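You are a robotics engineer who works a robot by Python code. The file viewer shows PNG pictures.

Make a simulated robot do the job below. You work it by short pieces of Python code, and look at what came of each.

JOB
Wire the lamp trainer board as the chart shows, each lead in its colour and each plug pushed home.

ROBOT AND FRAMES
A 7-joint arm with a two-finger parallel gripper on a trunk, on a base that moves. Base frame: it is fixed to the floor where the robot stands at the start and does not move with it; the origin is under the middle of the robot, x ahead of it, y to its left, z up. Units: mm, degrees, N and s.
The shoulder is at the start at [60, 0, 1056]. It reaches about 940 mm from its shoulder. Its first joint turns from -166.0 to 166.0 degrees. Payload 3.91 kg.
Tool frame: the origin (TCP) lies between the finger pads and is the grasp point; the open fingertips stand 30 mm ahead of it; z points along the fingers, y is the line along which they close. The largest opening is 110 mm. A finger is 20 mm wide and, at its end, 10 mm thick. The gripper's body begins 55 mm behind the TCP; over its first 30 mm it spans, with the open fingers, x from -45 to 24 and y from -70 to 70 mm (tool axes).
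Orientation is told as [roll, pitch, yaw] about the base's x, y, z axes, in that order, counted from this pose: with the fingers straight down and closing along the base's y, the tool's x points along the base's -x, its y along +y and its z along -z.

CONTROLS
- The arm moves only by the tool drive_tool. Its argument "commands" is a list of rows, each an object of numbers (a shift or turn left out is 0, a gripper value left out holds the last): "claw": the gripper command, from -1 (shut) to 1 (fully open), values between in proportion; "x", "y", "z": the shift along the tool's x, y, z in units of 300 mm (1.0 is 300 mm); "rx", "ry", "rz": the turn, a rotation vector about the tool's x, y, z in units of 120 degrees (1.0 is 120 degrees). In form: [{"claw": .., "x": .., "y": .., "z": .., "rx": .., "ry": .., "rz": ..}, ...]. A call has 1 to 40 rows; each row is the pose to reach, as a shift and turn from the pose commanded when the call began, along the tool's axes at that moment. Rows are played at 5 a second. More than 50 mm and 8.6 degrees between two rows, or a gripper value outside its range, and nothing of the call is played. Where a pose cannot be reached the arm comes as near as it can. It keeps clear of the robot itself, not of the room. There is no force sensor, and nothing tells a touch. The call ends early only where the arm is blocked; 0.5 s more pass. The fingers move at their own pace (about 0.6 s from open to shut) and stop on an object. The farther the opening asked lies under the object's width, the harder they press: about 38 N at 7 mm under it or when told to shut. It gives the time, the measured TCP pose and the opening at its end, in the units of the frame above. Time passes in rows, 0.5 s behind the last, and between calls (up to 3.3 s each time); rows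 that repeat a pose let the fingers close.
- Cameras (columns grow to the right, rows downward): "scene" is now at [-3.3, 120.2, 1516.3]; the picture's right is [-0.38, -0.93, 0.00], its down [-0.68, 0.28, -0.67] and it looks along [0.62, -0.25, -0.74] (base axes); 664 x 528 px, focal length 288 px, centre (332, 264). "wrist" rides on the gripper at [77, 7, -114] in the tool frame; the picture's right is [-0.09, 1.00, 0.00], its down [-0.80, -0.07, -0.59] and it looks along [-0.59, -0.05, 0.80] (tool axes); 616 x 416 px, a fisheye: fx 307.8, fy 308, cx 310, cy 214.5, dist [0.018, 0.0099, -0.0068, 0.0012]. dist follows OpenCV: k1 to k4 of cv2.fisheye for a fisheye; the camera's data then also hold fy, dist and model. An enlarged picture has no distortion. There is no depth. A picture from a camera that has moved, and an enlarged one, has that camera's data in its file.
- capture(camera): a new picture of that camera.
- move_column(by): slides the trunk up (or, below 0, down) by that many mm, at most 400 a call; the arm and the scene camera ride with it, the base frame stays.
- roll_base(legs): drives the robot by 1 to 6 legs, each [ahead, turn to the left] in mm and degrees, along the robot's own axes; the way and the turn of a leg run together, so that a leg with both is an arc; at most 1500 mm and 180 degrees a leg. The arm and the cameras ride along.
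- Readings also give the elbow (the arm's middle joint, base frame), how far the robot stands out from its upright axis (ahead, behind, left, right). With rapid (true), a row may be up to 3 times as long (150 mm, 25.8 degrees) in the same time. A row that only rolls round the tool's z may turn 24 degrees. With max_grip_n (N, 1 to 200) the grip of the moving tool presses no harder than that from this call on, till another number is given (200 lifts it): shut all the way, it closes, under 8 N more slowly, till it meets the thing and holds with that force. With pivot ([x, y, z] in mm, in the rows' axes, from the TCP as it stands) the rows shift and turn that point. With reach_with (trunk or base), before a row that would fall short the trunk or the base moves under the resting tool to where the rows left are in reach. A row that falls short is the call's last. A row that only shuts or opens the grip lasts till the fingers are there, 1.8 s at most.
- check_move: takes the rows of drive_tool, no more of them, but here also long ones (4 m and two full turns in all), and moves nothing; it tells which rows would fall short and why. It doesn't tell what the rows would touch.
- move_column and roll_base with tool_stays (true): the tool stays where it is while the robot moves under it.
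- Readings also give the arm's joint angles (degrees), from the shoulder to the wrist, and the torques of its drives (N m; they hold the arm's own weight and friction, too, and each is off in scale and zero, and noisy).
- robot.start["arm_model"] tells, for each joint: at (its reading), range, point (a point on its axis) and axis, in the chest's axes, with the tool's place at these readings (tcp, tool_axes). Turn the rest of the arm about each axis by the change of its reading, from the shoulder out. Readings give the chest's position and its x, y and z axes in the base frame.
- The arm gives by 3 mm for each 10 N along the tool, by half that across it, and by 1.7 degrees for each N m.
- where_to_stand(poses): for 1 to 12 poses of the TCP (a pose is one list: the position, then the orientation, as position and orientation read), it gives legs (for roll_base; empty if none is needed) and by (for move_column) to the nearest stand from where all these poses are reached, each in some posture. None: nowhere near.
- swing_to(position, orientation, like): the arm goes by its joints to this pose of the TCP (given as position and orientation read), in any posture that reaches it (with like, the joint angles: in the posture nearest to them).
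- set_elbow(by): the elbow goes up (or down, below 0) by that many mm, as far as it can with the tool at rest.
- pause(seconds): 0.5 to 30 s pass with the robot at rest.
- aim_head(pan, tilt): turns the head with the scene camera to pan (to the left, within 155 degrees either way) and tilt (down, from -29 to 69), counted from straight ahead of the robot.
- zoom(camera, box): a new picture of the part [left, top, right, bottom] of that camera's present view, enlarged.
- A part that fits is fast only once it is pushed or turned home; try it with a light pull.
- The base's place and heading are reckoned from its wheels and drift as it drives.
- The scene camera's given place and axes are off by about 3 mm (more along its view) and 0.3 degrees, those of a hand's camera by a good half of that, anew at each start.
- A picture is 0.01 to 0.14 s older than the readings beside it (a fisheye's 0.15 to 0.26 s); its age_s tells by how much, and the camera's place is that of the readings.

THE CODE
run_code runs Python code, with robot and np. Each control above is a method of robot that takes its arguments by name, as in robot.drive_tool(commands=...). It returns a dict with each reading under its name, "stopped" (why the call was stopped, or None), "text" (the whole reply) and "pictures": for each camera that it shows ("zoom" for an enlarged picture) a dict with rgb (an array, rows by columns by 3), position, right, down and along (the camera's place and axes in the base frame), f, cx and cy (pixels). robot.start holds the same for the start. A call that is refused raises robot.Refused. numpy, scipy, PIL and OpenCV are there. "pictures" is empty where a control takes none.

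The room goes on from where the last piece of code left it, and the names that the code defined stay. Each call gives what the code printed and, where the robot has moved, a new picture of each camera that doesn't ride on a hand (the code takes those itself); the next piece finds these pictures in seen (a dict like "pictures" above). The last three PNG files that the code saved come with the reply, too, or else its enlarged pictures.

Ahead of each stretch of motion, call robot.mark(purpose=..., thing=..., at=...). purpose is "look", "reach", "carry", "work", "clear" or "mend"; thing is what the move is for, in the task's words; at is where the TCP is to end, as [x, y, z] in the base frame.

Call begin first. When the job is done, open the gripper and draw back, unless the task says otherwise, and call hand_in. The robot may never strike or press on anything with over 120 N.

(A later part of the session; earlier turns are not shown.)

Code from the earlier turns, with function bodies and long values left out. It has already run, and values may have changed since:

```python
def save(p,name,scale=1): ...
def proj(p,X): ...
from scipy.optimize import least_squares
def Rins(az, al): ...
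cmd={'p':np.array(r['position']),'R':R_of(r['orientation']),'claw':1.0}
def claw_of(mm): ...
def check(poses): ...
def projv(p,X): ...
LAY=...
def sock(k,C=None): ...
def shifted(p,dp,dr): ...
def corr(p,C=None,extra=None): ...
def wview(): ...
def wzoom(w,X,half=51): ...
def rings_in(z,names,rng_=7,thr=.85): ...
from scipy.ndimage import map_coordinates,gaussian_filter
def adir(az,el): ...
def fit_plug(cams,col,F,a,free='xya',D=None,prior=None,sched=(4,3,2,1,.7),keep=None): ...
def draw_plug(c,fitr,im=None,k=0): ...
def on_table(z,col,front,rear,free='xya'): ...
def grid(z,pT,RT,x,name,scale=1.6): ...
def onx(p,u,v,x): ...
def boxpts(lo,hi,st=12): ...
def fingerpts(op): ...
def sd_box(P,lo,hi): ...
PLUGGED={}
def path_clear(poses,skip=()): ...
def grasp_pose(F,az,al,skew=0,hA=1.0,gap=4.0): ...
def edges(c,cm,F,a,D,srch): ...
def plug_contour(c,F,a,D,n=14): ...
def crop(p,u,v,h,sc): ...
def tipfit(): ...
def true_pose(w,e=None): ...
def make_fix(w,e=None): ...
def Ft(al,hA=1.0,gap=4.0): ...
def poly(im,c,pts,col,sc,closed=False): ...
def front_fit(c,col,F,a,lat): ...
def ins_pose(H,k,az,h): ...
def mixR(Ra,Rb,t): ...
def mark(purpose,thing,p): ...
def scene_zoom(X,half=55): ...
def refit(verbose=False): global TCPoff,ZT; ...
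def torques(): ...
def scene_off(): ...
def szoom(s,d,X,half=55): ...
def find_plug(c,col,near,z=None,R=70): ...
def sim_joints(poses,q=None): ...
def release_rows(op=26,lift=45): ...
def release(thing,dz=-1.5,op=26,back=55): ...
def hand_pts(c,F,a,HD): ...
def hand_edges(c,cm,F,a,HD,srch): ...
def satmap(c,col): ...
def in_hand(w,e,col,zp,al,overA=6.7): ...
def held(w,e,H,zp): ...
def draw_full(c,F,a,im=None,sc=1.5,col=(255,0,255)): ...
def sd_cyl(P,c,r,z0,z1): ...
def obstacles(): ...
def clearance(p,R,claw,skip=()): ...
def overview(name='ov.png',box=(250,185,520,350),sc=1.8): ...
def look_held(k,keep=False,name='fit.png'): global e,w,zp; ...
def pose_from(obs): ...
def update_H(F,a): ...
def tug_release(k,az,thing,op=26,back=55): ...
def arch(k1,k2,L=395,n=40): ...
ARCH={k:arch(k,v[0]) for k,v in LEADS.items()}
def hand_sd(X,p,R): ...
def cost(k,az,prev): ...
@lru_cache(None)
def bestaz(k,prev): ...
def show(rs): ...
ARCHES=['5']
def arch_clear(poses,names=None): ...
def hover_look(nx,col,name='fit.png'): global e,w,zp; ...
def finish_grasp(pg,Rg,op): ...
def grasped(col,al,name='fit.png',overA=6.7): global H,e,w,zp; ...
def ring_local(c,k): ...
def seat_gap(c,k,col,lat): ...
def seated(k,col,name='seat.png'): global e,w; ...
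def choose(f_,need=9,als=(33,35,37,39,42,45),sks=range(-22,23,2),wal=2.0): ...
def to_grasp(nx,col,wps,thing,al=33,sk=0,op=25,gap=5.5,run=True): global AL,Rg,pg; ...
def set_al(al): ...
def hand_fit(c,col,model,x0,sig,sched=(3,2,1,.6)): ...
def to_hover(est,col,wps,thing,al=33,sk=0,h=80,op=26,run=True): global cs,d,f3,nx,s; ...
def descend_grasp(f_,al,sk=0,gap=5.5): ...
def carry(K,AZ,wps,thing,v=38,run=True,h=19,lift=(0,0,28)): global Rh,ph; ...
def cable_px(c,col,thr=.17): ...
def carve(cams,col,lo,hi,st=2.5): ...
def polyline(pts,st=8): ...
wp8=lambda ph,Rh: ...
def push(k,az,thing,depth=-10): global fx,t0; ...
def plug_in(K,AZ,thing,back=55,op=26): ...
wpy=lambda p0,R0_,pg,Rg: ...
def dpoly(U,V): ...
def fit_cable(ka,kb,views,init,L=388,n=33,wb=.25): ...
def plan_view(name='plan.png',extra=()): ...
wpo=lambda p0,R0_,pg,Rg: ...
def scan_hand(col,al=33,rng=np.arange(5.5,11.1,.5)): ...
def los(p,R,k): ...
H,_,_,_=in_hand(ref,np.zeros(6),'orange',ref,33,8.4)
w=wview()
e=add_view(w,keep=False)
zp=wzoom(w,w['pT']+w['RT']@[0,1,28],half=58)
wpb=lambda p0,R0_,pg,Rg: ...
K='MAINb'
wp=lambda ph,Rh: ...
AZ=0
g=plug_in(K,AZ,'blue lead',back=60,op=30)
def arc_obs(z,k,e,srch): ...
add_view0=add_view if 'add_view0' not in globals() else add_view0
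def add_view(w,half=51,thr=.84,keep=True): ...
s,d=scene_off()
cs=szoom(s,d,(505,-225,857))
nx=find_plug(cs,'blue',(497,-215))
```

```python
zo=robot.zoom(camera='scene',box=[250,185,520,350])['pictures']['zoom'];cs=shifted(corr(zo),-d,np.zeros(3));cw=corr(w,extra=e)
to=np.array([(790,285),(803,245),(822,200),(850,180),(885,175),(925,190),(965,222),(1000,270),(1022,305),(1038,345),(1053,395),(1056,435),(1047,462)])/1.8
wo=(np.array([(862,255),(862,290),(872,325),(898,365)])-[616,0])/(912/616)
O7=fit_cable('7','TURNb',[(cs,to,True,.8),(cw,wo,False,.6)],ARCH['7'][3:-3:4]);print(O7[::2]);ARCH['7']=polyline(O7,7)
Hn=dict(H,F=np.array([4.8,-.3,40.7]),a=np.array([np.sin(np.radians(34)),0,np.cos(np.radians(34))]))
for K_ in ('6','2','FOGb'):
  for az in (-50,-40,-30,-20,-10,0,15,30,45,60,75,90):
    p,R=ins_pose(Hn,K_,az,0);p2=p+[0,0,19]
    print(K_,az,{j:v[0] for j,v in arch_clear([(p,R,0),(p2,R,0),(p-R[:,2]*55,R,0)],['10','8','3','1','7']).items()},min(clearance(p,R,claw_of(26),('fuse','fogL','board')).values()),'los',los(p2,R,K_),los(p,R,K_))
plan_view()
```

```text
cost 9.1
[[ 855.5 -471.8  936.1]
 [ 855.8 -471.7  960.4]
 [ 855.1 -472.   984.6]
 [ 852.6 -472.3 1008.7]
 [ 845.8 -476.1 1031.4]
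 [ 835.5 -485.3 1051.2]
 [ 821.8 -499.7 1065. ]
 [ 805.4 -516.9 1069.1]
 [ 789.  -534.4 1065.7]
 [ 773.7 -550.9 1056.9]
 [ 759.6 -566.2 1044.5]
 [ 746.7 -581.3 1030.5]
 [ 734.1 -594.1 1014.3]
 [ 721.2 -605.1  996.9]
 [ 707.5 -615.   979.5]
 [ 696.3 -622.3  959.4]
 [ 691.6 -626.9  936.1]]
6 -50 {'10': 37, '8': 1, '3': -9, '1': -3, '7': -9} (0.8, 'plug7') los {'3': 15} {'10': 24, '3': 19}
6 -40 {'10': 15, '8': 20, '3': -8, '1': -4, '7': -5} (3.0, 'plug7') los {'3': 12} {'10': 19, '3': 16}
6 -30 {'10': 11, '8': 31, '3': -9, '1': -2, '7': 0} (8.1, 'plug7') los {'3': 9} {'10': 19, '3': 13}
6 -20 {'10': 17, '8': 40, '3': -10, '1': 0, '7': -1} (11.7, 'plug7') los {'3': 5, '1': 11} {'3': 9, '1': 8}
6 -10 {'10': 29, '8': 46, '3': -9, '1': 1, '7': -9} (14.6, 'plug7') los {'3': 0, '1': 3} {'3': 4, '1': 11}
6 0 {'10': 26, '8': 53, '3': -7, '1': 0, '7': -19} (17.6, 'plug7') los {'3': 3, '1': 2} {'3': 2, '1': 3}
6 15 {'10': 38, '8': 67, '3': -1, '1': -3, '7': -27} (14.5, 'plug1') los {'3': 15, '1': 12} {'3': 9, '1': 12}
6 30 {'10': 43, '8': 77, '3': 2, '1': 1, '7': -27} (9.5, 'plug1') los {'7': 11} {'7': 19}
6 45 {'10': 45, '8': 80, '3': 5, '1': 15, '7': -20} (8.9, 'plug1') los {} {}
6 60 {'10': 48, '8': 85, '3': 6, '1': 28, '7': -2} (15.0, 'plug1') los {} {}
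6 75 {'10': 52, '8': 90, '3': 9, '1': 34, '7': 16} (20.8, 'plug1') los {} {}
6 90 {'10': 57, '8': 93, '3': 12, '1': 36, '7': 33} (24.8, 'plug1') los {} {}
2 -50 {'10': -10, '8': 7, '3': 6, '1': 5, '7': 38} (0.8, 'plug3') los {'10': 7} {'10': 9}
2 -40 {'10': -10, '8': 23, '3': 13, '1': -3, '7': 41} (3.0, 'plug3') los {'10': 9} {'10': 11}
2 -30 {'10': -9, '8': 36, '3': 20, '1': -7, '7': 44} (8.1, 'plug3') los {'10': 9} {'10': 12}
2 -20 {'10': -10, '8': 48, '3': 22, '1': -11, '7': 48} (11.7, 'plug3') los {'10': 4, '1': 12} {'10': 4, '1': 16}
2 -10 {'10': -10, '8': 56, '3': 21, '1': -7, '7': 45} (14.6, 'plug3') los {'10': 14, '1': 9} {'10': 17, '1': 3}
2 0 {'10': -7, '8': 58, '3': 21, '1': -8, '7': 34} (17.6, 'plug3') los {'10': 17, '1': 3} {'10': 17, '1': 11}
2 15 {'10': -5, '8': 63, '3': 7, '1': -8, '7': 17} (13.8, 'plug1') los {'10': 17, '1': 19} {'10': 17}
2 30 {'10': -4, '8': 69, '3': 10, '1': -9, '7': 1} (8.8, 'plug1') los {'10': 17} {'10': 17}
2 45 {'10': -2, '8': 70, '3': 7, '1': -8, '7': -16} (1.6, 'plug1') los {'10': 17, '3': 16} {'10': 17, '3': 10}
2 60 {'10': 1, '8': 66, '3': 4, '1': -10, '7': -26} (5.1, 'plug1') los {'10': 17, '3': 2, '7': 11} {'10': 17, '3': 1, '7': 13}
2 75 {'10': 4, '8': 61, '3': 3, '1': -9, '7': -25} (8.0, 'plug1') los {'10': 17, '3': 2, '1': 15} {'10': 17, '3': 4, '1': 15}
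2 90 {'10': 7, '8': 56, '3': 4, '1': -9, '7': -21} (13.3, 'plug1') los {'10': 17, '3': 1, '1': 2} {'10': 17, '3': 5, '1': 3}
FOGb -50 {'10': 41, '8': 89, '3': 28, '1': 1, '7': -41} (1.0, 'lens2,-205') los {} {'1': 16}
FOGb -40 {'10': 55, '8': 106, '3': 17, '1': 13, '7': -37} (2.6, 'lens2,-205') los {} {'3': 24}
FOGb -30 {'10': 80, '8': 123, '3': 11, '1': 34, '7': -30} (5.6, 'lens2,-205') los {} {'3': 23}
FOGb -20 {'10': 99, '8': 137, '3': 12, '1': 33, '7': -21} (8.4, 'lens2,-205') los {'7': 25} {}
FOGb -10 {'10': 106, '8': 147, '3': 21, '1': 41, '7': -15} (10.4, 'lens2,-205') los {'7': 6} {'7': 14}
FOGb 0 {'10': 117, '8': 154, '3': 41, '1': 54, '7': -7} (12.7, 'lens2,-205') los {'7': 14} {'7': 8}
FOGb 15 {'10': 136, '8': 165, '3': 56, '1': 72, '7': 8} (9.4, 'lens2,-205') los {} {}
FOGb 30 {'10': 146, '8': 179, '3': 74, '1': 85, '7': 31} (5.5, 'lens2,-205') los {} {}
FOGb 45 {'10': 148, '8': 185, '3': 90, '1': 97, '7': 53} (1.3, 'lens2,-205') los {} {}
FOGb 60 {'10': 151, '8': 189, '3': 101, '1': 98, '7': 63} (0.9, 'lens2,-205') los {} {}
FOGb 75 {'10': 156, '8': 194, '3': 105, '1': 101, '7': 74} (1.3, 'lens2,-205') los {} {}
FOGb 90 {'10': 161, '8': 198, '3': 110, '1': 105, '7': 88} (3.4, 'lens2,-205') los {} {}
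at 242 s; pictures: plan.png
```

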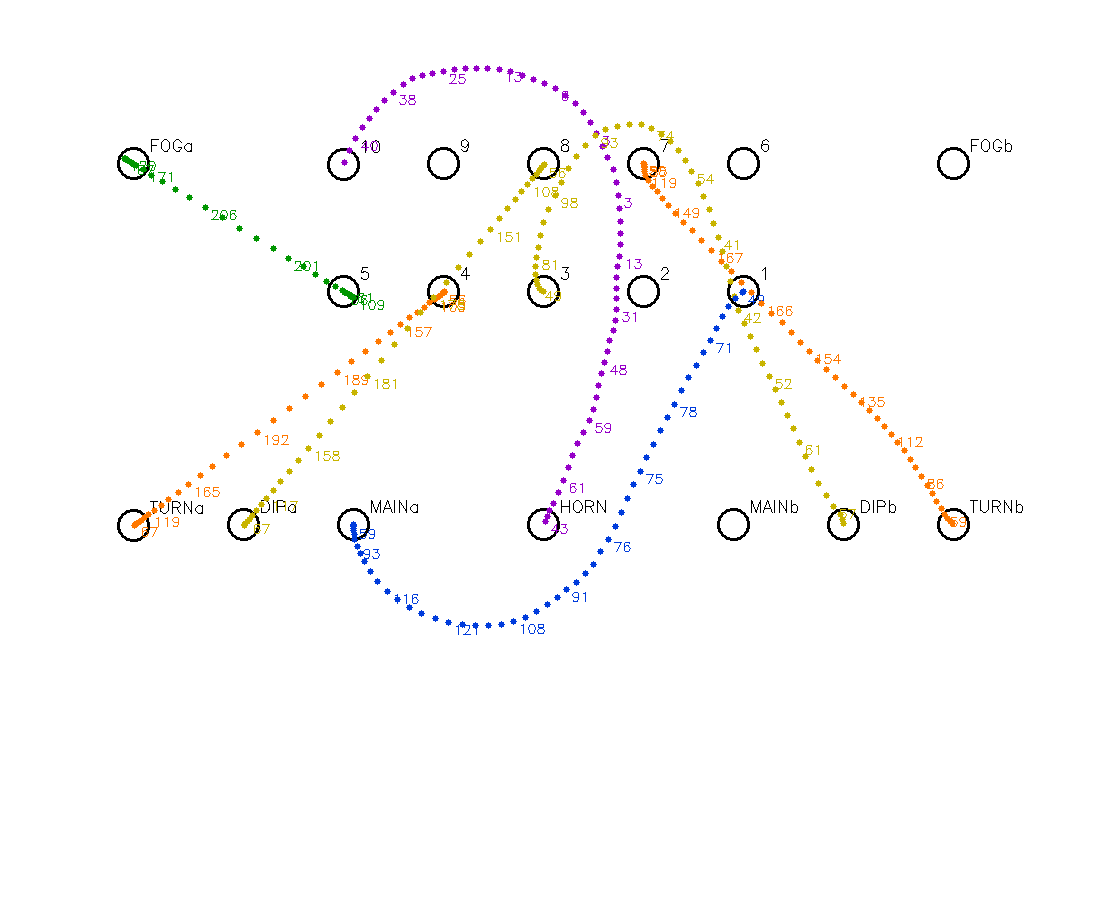

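```python
ARCH['tmp']=polyline([sock('MAINb')+[0,0,36],(688,-505,968),(672,-475,972),(615,-390,935),(555,-305,888),nx['F']-nx['a']*40+[0,0,4]])
wpb=lambda p0,R0_,pg,Rg:[((578,-500,1030),.2),((515,-365,1020),.65),(pg+[0,-8,80],1.0)]
ARCHES.append('tmp');P=to_grasp(nx,'blue',wpb,'blue lead',al=33,sk=-14,op=30,gap=6.0,run=False);print([round(hand_sd(ARCH['tmp'],p,R).min()) for p,R,_ in P]);ARCHES.remove('tmp')
if min(v[0] for v in arch_clear(P).values())>5:
    P=to_grasp(nx,'blue',wpb,'blue lead',al=33,sk=-14,op=30,gap=6.0,run=True);o=scan_hand('blue',rng=np.arange(5.5,9.6,.5))
```

```text
at grasp {'fing': (52.1, 'hlR'), 'body': (10.7, 'hlR'), 'cam': (105.7, 'lens-161,150')}
21 {'fing': (26.0, 'table', 16), 'body': (23.9, 'hlR', 16), 'cam': (127.2, 'lens-161,150', 16)} {'5': (196, 16), '4': (128, 17), '10': (86, 19), '8': (109, 17), '3': (62, 0), '1': (30, 19), '7': (96, 0), 'tmp': (-1, 19)}
every row is in reach
[[ 60.8  36.7  47.9 124.3 -82.4  14.1  56.4   0.1]
 [ 75.6  42.3  70.3 124.6 -45.8  40.3  43.5   0. ]
 [ 68.4  47.7  70.4 124.2 -27.6  48.7  57.3   0. ]
 [ 57.6  59.7  65.4 123.3 -13.6  44.6  71.2   0. ]
 [ 50.7  76.   56.  119.2 -12.   36.4  72.    0. ]
 [ 49.6  79.2  53.4 117.2 -13.6  35.4  70.5   0. ]]
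[30, 53, 71, 79, 85, 89, 93, 95, 97, 99, 100, 99, 93, 78, 59, 24, 10, 5, 3, -1, -1]
at grasp {'fing': (52.1, 'hlR'), 'body': (10.7, 'hlR'), 'cam': (105.7, 'lens-161,150')}
21 {'fing': (26.0, 'table', 16), 'body': (23.9, 'hlR', 16), 'cam': (127.2, 'lens-161,150', 16)} {'5': (196, 16), '4': (128, 17), '10': (86, 19), '8': (109, 17), '3': (62, 0), '1': (30, 19), '7': (96, 0)}
every row is in reach
t 247.1 n 21 pos [ 500.4 -240.6  875.3] err [-3.2 -2.   3.7] [0.3 0.1 0.2] open 12.4 q [48.0, 75.9, 51.1, 117.9, -6.4, 35.3, 64.4]
rings [] arcs {} e [0.0, 0.0, 0.0, 0.0, 0.0, 0.0] med 0.0
in hand [ 4.64  0.46 40.7 ] al 32.4 gap 6.17 A over table 1.2 yaw,tilt [1.45 0.43] med 0.3
torques [-1.47, -15.73, 4.36, -0.89, -0.32, -0.39, 0.2]
5.5 cost [0.443, 0.486] nose up 0.7 -> rest height 6.8 gap 6.8
6.0 cost [0.375, 0.421] nose up 0.1 -> rest height 6.5 gap 6.5
6.5 cost [0.315, 0.368] nose up -0.5 -> rest height 6.5 gap 6.2
7.0 cost [0.285, 0.376] nose up -1.1 -> rest height 6.5 gap 5.9
7.5 cost [0.281, 0.312] nose up -1.7 -> rest height 6.5 gap 5.6
8.0 cost [0.277, 0.346] nose up -2.3 -> rest height 6.5 gap 5.3
8.5 cost [0.319, 0.394] nose up -2.9 -> rest height 6.5 gap 5.0
9.0 cost [0.389, 0.479] nose up -3.4 -> rest height 6.5 gap 4.6
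9.5 cost [0.517, 0.575] nose up -3.9 -> rest height 6.5 gap 4.2
at 247 s; pictures: scene, fit.png
```

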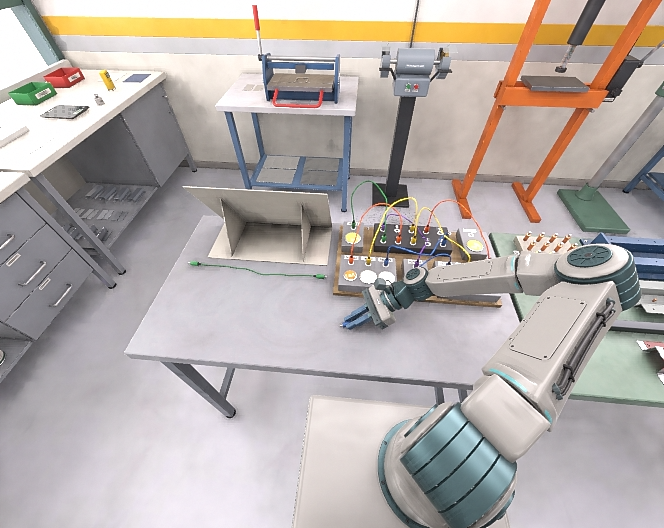

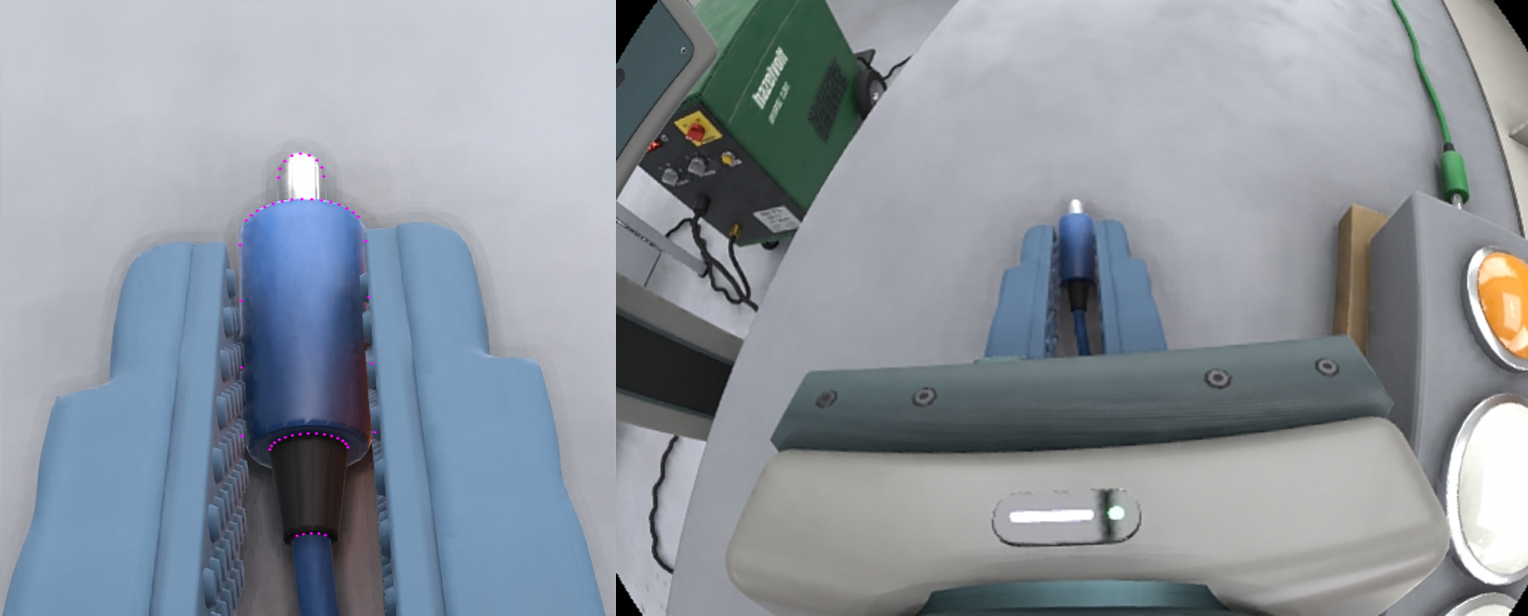

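```python
H,c,F,a=in_hand(w,e,'blue',zp,33,6.8)
K='6';AZ=66;alH=np.degrees(np.arctan2(H['a'][0],H['a'][2]));R0_=cmd['R'];Rm=Rins(0,alH)
wp=lambda ph,Rh:[((500,-335,985),mixR(R0_,Rm,.28)),((545,-470,1115),mixR(R0_,Rm,.7)),((660,-565,1205),Rins(5,alH)),((778,-580,1165),Rins(42,alH)),((838,-560,1060),Rins(61,alH)),(ph+[0,-7,38],Rh)]
P=carry(K,AZ,wp,'blue lead',run=False,lift=(-2,-3,34))
print([round(np.linalg.norm(sock('MAINb')+[0,0,36]-(p+R@(H['F']-H['a']*36)))) for p,R,_ in P])
for j in ('7','3'): print(j,[round(hand_sd(ARCH[j],p,R).min()) for p,R,_ in P])
print([round(np.linalg.norm(ARCH['7']-(p+R@(H['F']+H['a']*10)),axis=1).min()) for p,R,_ in P])
p,R=ins_pose(H,K,AZ,0);print(sim_joints([(p,R,0),(p-R[:,2]*55,R,0)],q=sim_joints(P)[-1][:7]))
```

```text
in hand [ 4.76  0.46 40.34] al 32.04 gap 5.99 A over table 1.2 yaw,tilt [1.42 0.79] med 0.28
seat {'fing': (17.7, 'plug1'), 'body': (45.2, 'plug1'), 'cam': (67.4, 'lens2,-205')}
29 {'fing': (24.6, 'fuse', 26), 'body': (42.6, 'lens-161,150', 0), 'cam': (86.4, 'lens2,-205', 26)} {'5': (189, 27), '4': (129, 0), '10': (56, 27), '8': (86, 27), '3': (7, 27), '1': (31, 27), '7': (0, 25)}
every row is in reach
[[ 48.6  73.9  52.4 119.   -5.6  35.5  65.4   0. ]
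 [ 58.1  51.4  59.7 125.8 -14.5  41.9  58.5   0. ]
 [ 75.4  35.1  73.4 125.8 -23.   46.6  42.2   0. ]
 [ 90.1  32.2  85.5 117.5 -33.   46.4  21.8   0. ]
 [ 82.1  43.2  83.6 100.6 -44.3  45.9   0.3   0. ]
 [ 62.6  64.5  83.2  70.6 -44.9  66.1 -37.6   0. ]
 [ 45.4  80.5  80.8  45.5 -47.8  75.9 -66.7   0. ]
 [ 43.7  87.4  78.9  45.9 -50.4  70.4 -71.9   0. ]]
[341, 329, 309, 285, 264, 249, 236, 226, 219, 217, 219, 225, 234, 247, 261, 272, 272, 269, 264, 260, 255, 243, 226, 209, 192, 179, 168, 165, 165]
7 [194, 193, 193, 200, 216, 234, 243, 245, 238, 232, 226, 207, 190, 177, 168, 160, 146, 130, 112, 94, 77, 51, 28, 27, 28, 0, 1, 1, 1]
3 [156, 170, 188, 207, 220, 229, 232, 229, 231, 222, 211, 204, 203, 207, 214, 217, 213, 206, 198, 188, 179, 161, 137, 110, 75, 40, 7, 7, 7]
[464, 457, 443, 419, 391, 367, 343, 318, 293, 269, 245, 222, 198, 178, 161, 145, 128, 111, 93, 77, 63, 47, 44, 61, 68, 60, 54, 57, 57]
[[ 43.5  88.9  78.4  45.4 -50.8  69.3 -72.8   0. ]
 [ 46.6  85.2  79.8  46.8 -49.5  73.1 -72.7   0. ]]
at 247 s; pictures: scene
```

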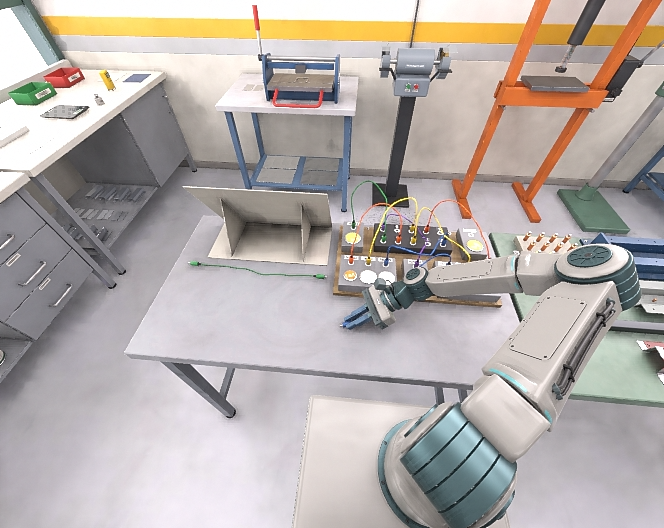

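```python
AZ=73
wp=lambda ph,Rh:[((500,-335,985),mixR(R0_,Rm,.28)),((545,-470,1115),mixR(R0_,Rm,.7)),((660,-565,1205),Rins(5,alH)),((778,-580,1165),Rins(44,alH)),((843,-562,1060),Rins(66,alH)),(ph+[2,-8,38],Rh)]
p,R=ins_pose(H,K,AZ,0);print(check([(p,R,-1)]),check([(p-R[:,2]*55,R,-1)]))
r_=carry(K,AZ,wp,'blue lead',run=True,lift=(-2,-3,34))
z1=robot.zoom(camera='scene',box=[375,180,505,280])['pictures']['zoom'];save(z1,'z1.png',1.8)
```

```text
every row is in reach every row is in reach
seat {'fing': (20.1, 'plug1'), 'body': (48.3, 'plug1'), 'cam': (67.7, 'lens2,-205')}
29 {'fing': (24.6, 'fuse', 26), 'body': (43.2, 'lens-161,150', 0), 'cam': (86.7, 'lens2,-205', 26)} {'5': (191, 27), '4': (130, 0), '10': (58, 27), '8': (89, 27), '3': (9, 27), '1': (33, 27), '7': (7, 25)}
every row is in reach
t 253.4 n 29 pos [ 850.4 -536.   957.5] err [0.3 2.3 1.7] [-0.   0.1  0.1] open 12.3 q [39.4, 86.9, 78.2, 37.1, -47.3, 77.6, -81.2]
rings ['6'] arcs {'3': 15} e [0.12, 1.07, 0.33, 0.03, 0.02, -0.06] med 0.17
slip along,side,yaw,pivot [-0.24  0.01 -0.52  0.21] med 0.29 axis [ 0.01 -0.01 -1.  ]
F - socket [ 0.77  2.42 21.71] tip [ 0.82  2.37 11.71]
at 253 s; pictures: scene, fit.png, ov.png, z1.png
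```

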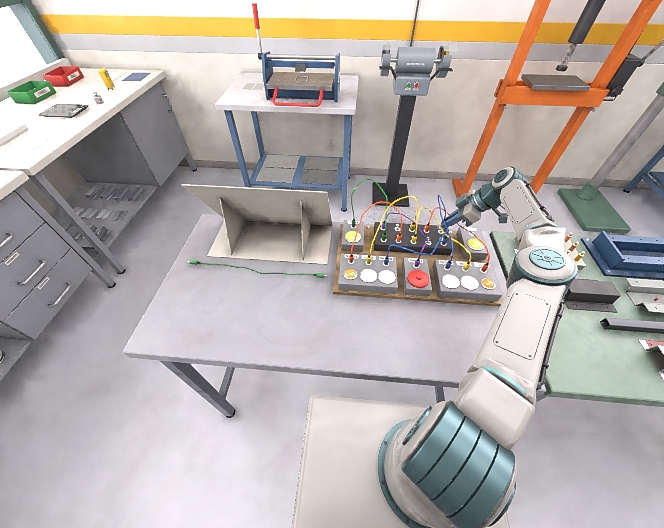

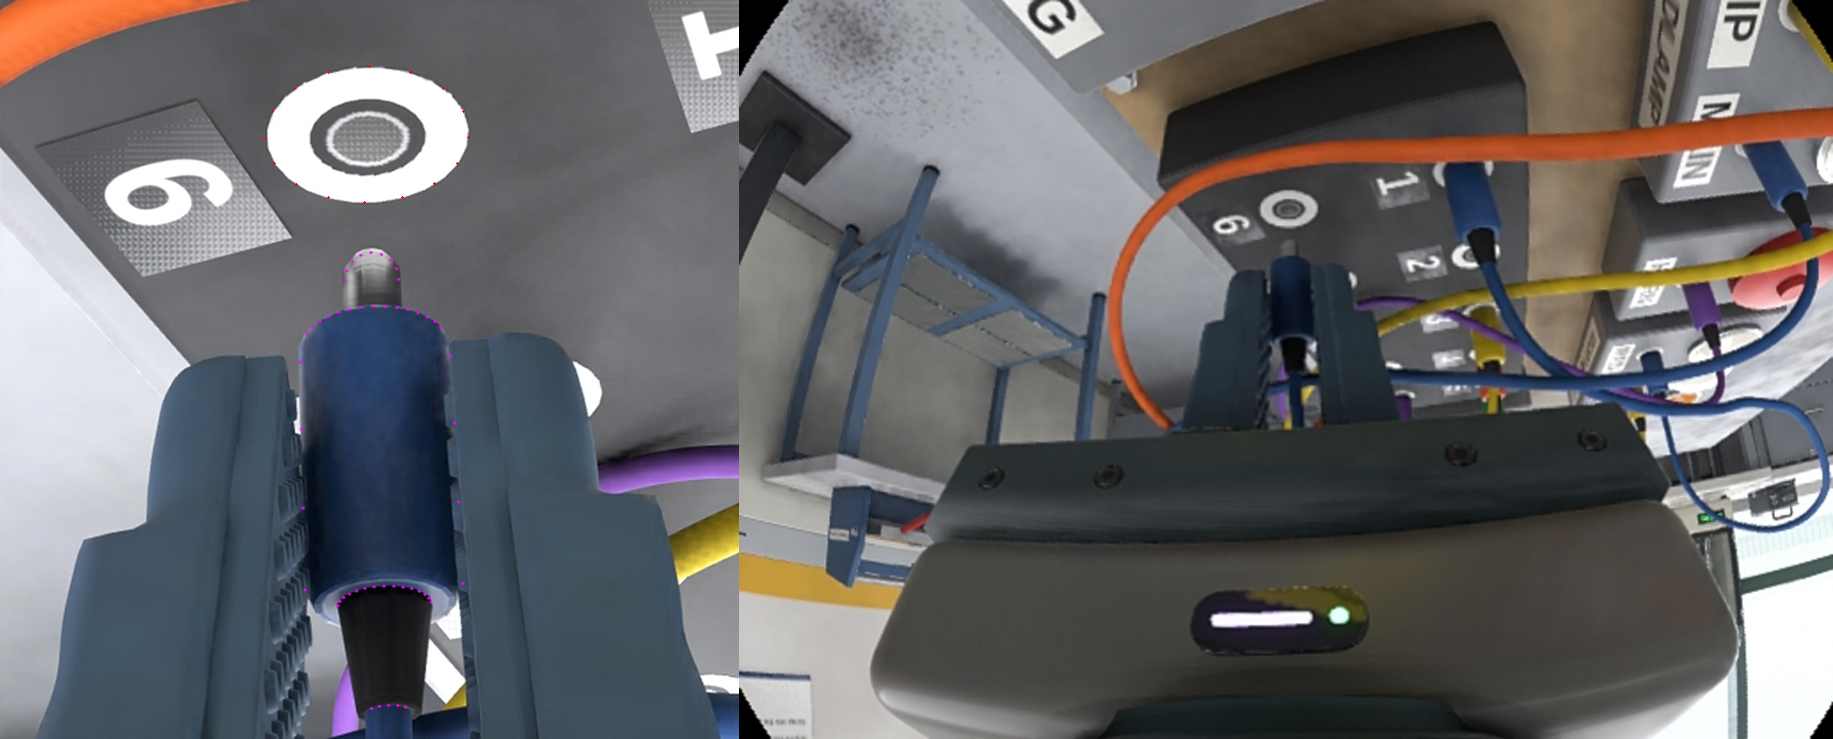

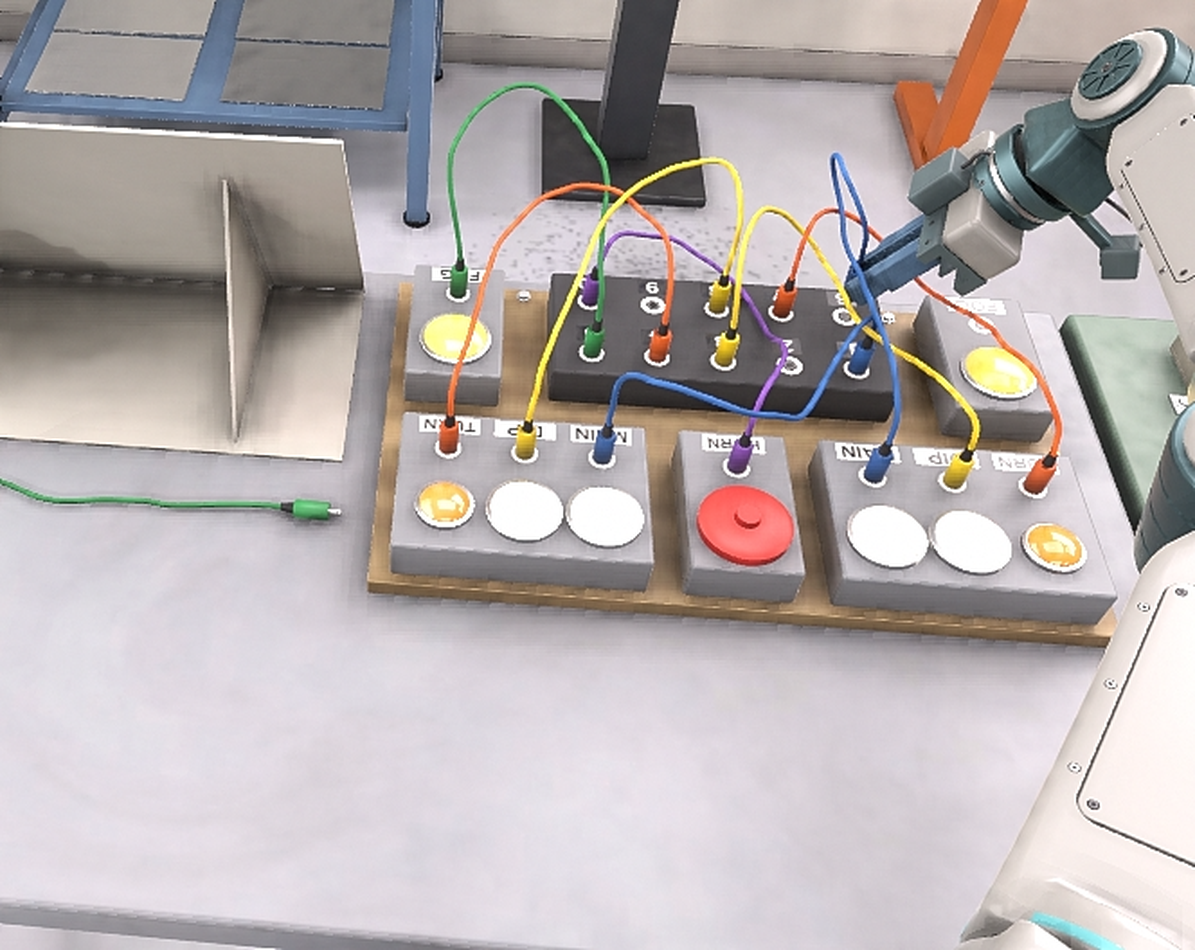

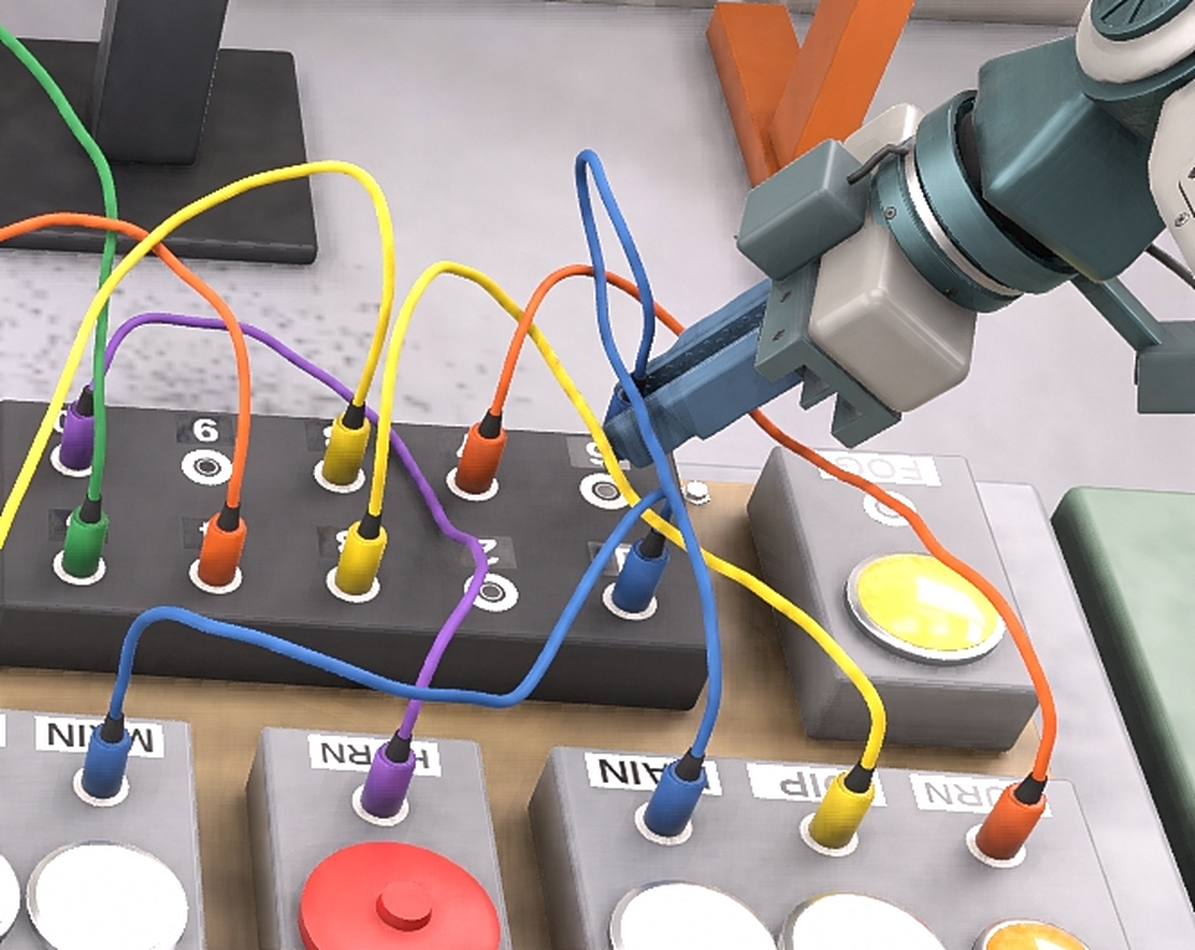

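```python
g=plug_in(K,AZ,'blue lead',back=58,op=25);print(g)
z1=robot.zoom(camera='scene',box=[375,180,505,280])['pictures']['zoom'];save(z1,'z1.png',1.8)
```

```text
cmd-true [-0.76 -2.49 -2.47] [-0.03 -0.13 -0.02]
t 254.9 n 7 pos [ 848.9 -539.2  935.6] err [-0.6  1.7 14. ] [ 1.  -0.8 -0. ] open 12.3 q [38.8, 89.3, 77.8, 34.4, -46.2, 77.1, -84.2]
torque change [ 2.1 14.2 -8.1  1.3 -3.2  0.4 -0. ]
rings [] arcs {'HORN': 23, 'MAINb': 23, '1': 23, '3': 13} e [1.46, 0.51, -1.4, -0.2, 0.12, -0.01] med 0.29
slip along,side,yaw,pivot [-0.16 -0.   -0.22 -0.77] med 0.34 axis [ 0.02  0.03 -1.  ]
F - socket [-0.22 -0.58  0.89] tip [-0.02 -0.3  -9.1 ]
SEAT 6 gap 0.15 side 0.31 med 0.63 ring shift [0.1 0.  0. ]
t 256.8 n 6 pos [ 840.8 -569.1  985.6] err [1.2 1.2 1. ] [-0.1 -0.   0.2] open 24.4 q [39.4, 85.1, 77.3, 31.3, -44.5, 82.9, -85.2]
rings [] arcs {'DIPb': 23, '1': 14, '6': 23, '7': 17} e [0.56, 1.26, -1.46, 0.03, -0.09, -0.01] med 0.2
SEAT 6 gap 0.21 side 0.16 med 0.39 ring shift [0. 0. 0.]
0.20820974458318833
at 257 s; pictures: scene, fit.png, seat.png, z1.png
```

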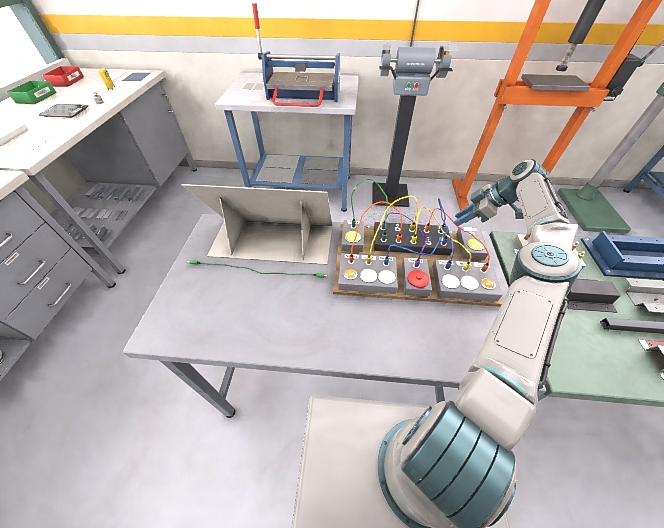

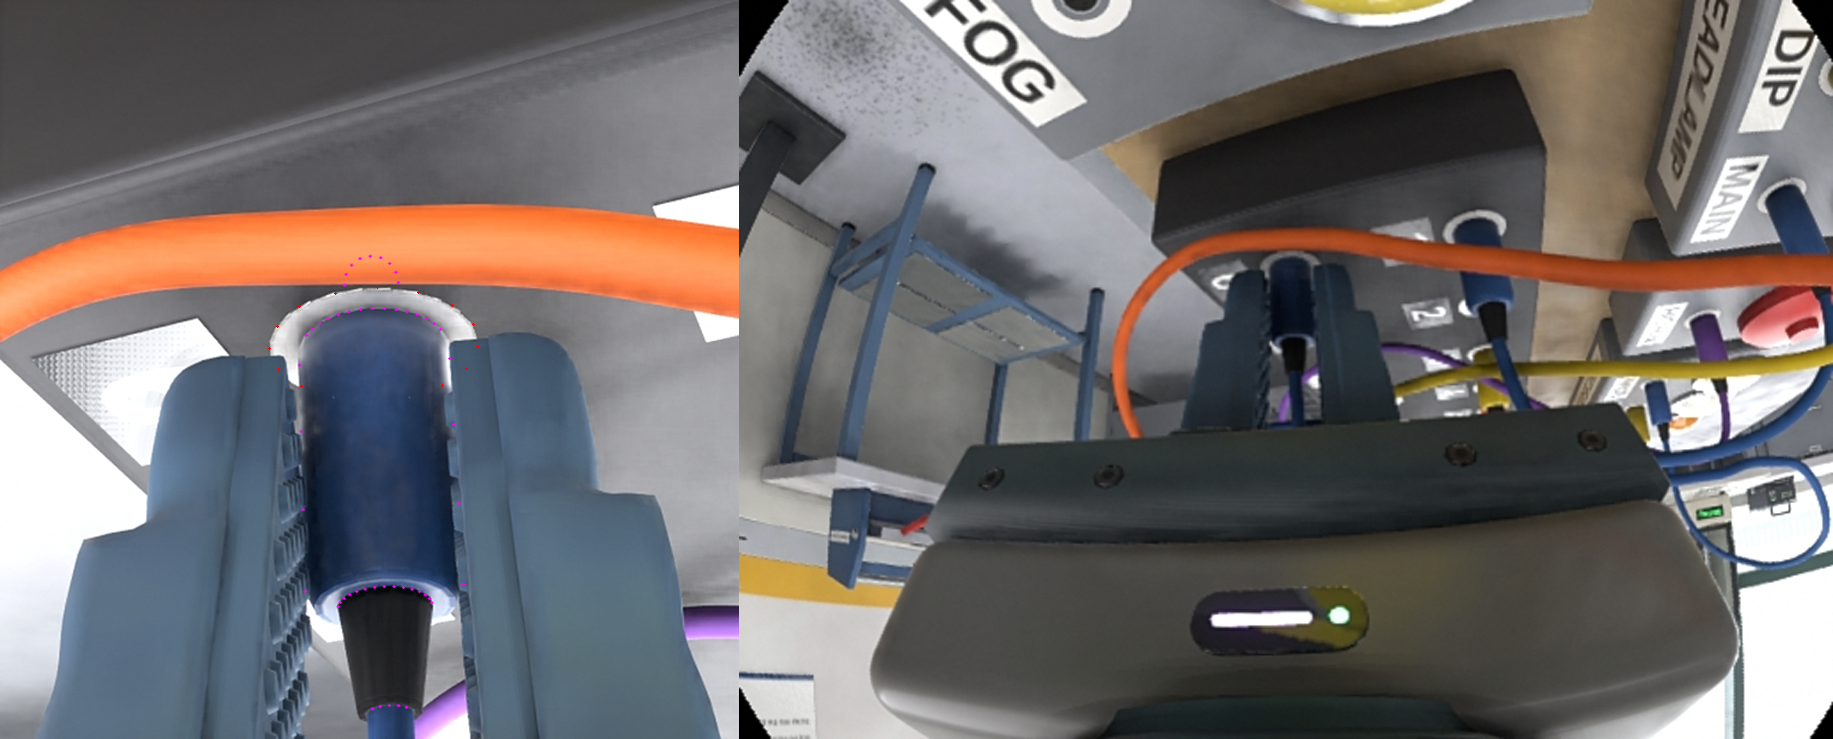

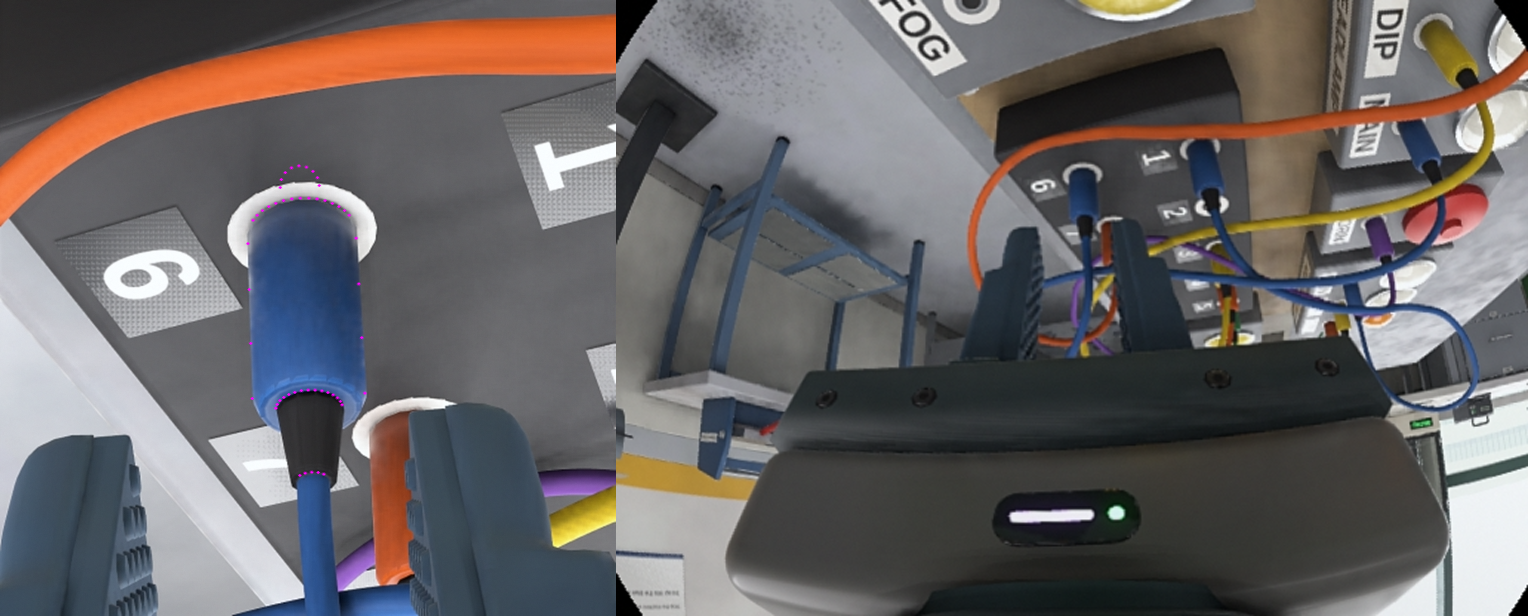

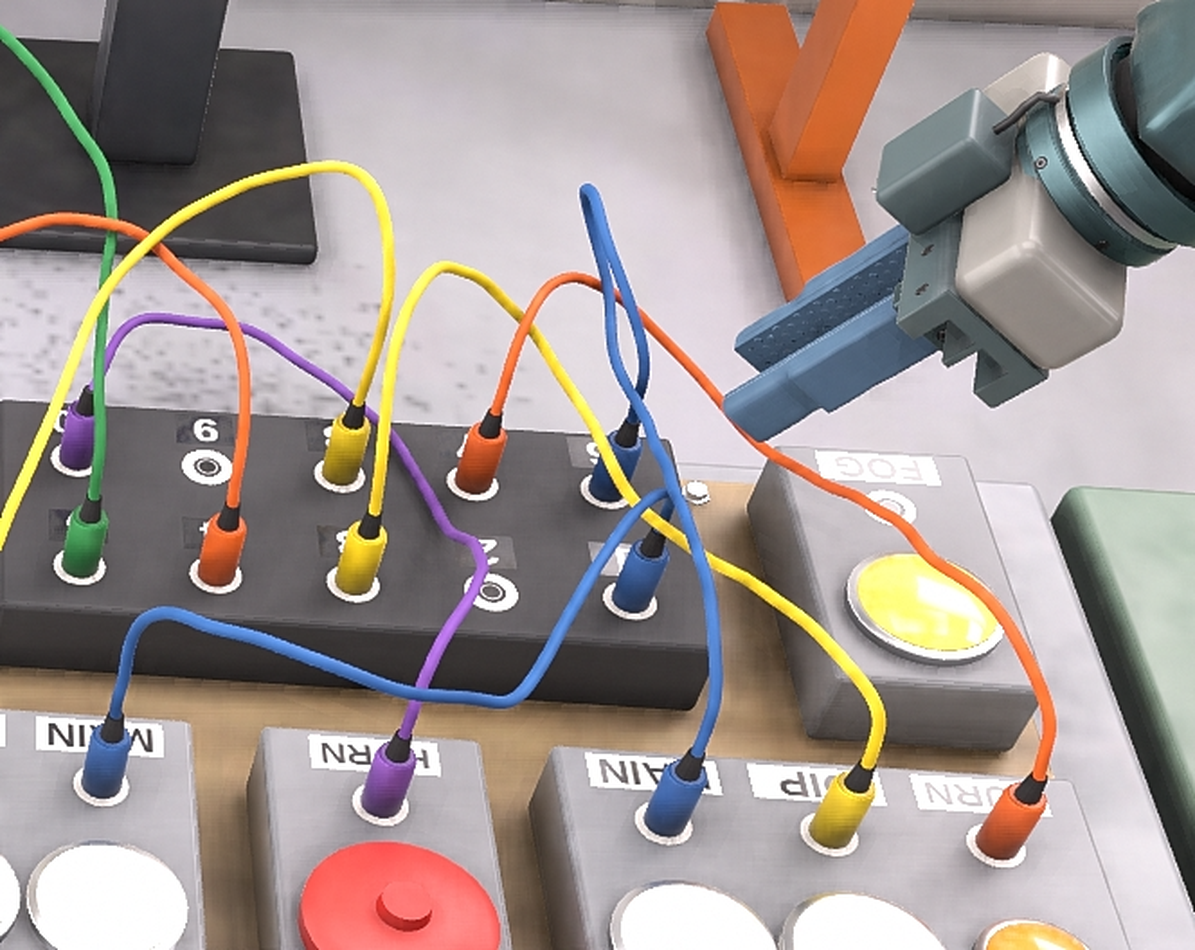

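```python
s,d=scene_off();print(d);cs=shifted(corr(z1),-d,np.zeros(3));w=wview();e=add_view(w);cw=corr(w,extra=e)
cv_=lambda L:(np.array(L)-[616,0])/(912/616)
to=np.array([(495,410),(510,360),(535,305),(570,279),(605,288),(660,335),(720,405),(775,455),(850,495),(905,520),(950,570),(995,605),(1030,665),(1048,725),(1038,780)])/1.8
wo=cv_([(1110,295),(1110,320),(1085,340),(1045,342),(980,285),(972,240),(985,190),(1020,152),(1070,135),(1150,131),(1250,130),(1350,120),(1440,105),(1490,85),(1527,55)])
O7=fit_cable('7','TURNb',[(cs,to,True,.5),(cw,wo,False,.6)],[(860,-474,970),(885,-490,980),(890,-525,955),(860,-555,935),(800,-575,950),(740,-600,965),(700,-622,962)])
tb=np.array([(635,420),(644,370),(635,310),(612,250),(597,200),(587,186),(586,205),(600,260),(612,330),(630,385),(660,455),(685,520),(708,590),(716,670),(700,755)])/1.8
wb_=cv_([(1087,240),(1088,290),(1083,330),(1070,357),(1045,281),(1100,272),(1170,274),(1250,281),(1330,279),(1395,266),(1430,235),(1443,205),(1436,180)])
B6=fit_cable('6','MAINb',[(cs,tb,True,.5),(cw,wb_,False,.6)],[(858,-520,975),(880,-512,1010),(910,-505,995),(900,-505,965),(850,-508,960),(790,-510,968),(730,-512,975),(697,-516,962)])
ARCH['7']=polyline(O7,7);ARCH['6']=polyline(B6,7);ARCHES.append('6');plan_view()
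Hn=dict(H,F=np.array([4.9,-.3,41]),a=np.array([np.sin(np.radians(32.5)),0,np.cos(np.radians(32.5))]))
for K_,azs in (('2',(-20,-10,0,10,15,20,25,30,40)),('FOGb',(-15,0,10,20,30,45))):
  for az in azs:
    p,R=ins_pose(Hn,K_,az,0);p2=p+[0,0,19]
    print(K_,az,{j:v[0] for j,v in arch_clear([(p,R,0),(p2,R,0),(p-R[:,2]*55,R,0)],['10','3','1','7','6']).items()},min(clearance(p,R,claw_of(24),('fuse','fogL','board')).values()),'los',los(p2,R,K_),los(p,R,K_))
```

```text
[ 0.2 -0.2  0. ]
rings [] arcs {'DIPb': 23, '1': 14, '6': 23, '7': 17} e [0.59, 1.27, -1.47, 0.03, -0.08, -0.0] med 0.16
cost 13.6
cost 15.5
2 -20 {'10': -9, '3': 22, '1': -8, '7': 48, '6': 12} (12.8, 'plug3') los {'10': 3, '1': 15} {'10': 3, '1': 14}
2 -10 {'10': -9, '3': 21, '1': -6, '7': 50, '6': 1} (15.6, 'plug3') los {'10': 13, '1': 11} {'10': 16, '1': 0}
2 0 {'10': -7, '3': 21, '1': -7, '7': 51, '6': -2} (18.2, 'plug3') los {'10': 17, '1': 2} {'10': 17, '1': 8}
2 10 {'10': -5, '3': 11, '1': -7, '7': 50, '6': -3} (16.2, 'plug1') los {'10': 17, '1': 13} {'10': 17, '1': 20}
2 15 {'10': -5, '3': 9, '1': -10, '7': 49, '6': -2} (14.7, 'plug1') los {'10': 17, '1': 17} {'10': 17, '1': 25}
2 20 {'10': -5, '3': 11, '1': -9, '7': 48, '6': -4} (13.4, 'plug1') los {'10': 17, '1': 21, '6': 20} {'10': 17, '6': 17}
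2 25 {'10': -4, '3': 11, '1': -9, '7': 46, '6': -3} (11.6, 'plug1') los {'10': 17, '1': 24, '6': 12} {'10': 17, '6': 9}
2 30 {'10': -4, '3': 13, '1': -10, '7': 43, '6': -2} (9.7, 'plug1') los {'10': 17, '6': 4} {'10': 17, '6': 1}
2 40 {'10': -3, '3': 10, '1': -10, '7': 36, '6': -3} (4.7, 'plug1') los {'10': 17, '3': 24, '6': 7} {'10': 17, '3': 20, '6': 13}
FOGb -15 {'10': 103, '3': 19, '1': 38, '7': 10, '6': 38} (10.2, 'lens2,-205') los {'7': 4} {'7': 1}
FOGb 0 {'10': 118, '3': 43, '1': 54, '7': 8, '6': 55} (13.1, 'lens2,-205') los {'7': 21} {'7': 13}
FOGb 10 {'10': 130, '3': 53, '1': 66, '7': 6, '6': 66} (11.0, 'lens2,-205') los {} {}
FOGb 20 {'10': 141, '3': 62, '1': 76, '7': 5, '6': 75} (9.1, 'lens2,-205') los {} {}
FOGb 30 {'10': 146, '3': 74, '1': 84, '7': 14, '6': 82} (6.0, 'lens2,-205') los {} {}
FOGb 45 {'10': 148, '3': 90, '1': 96, '7': 26, '6': 85} (2.3, 'lens2,-205') los {} {}
at 257 s; pictures: plan.png
```

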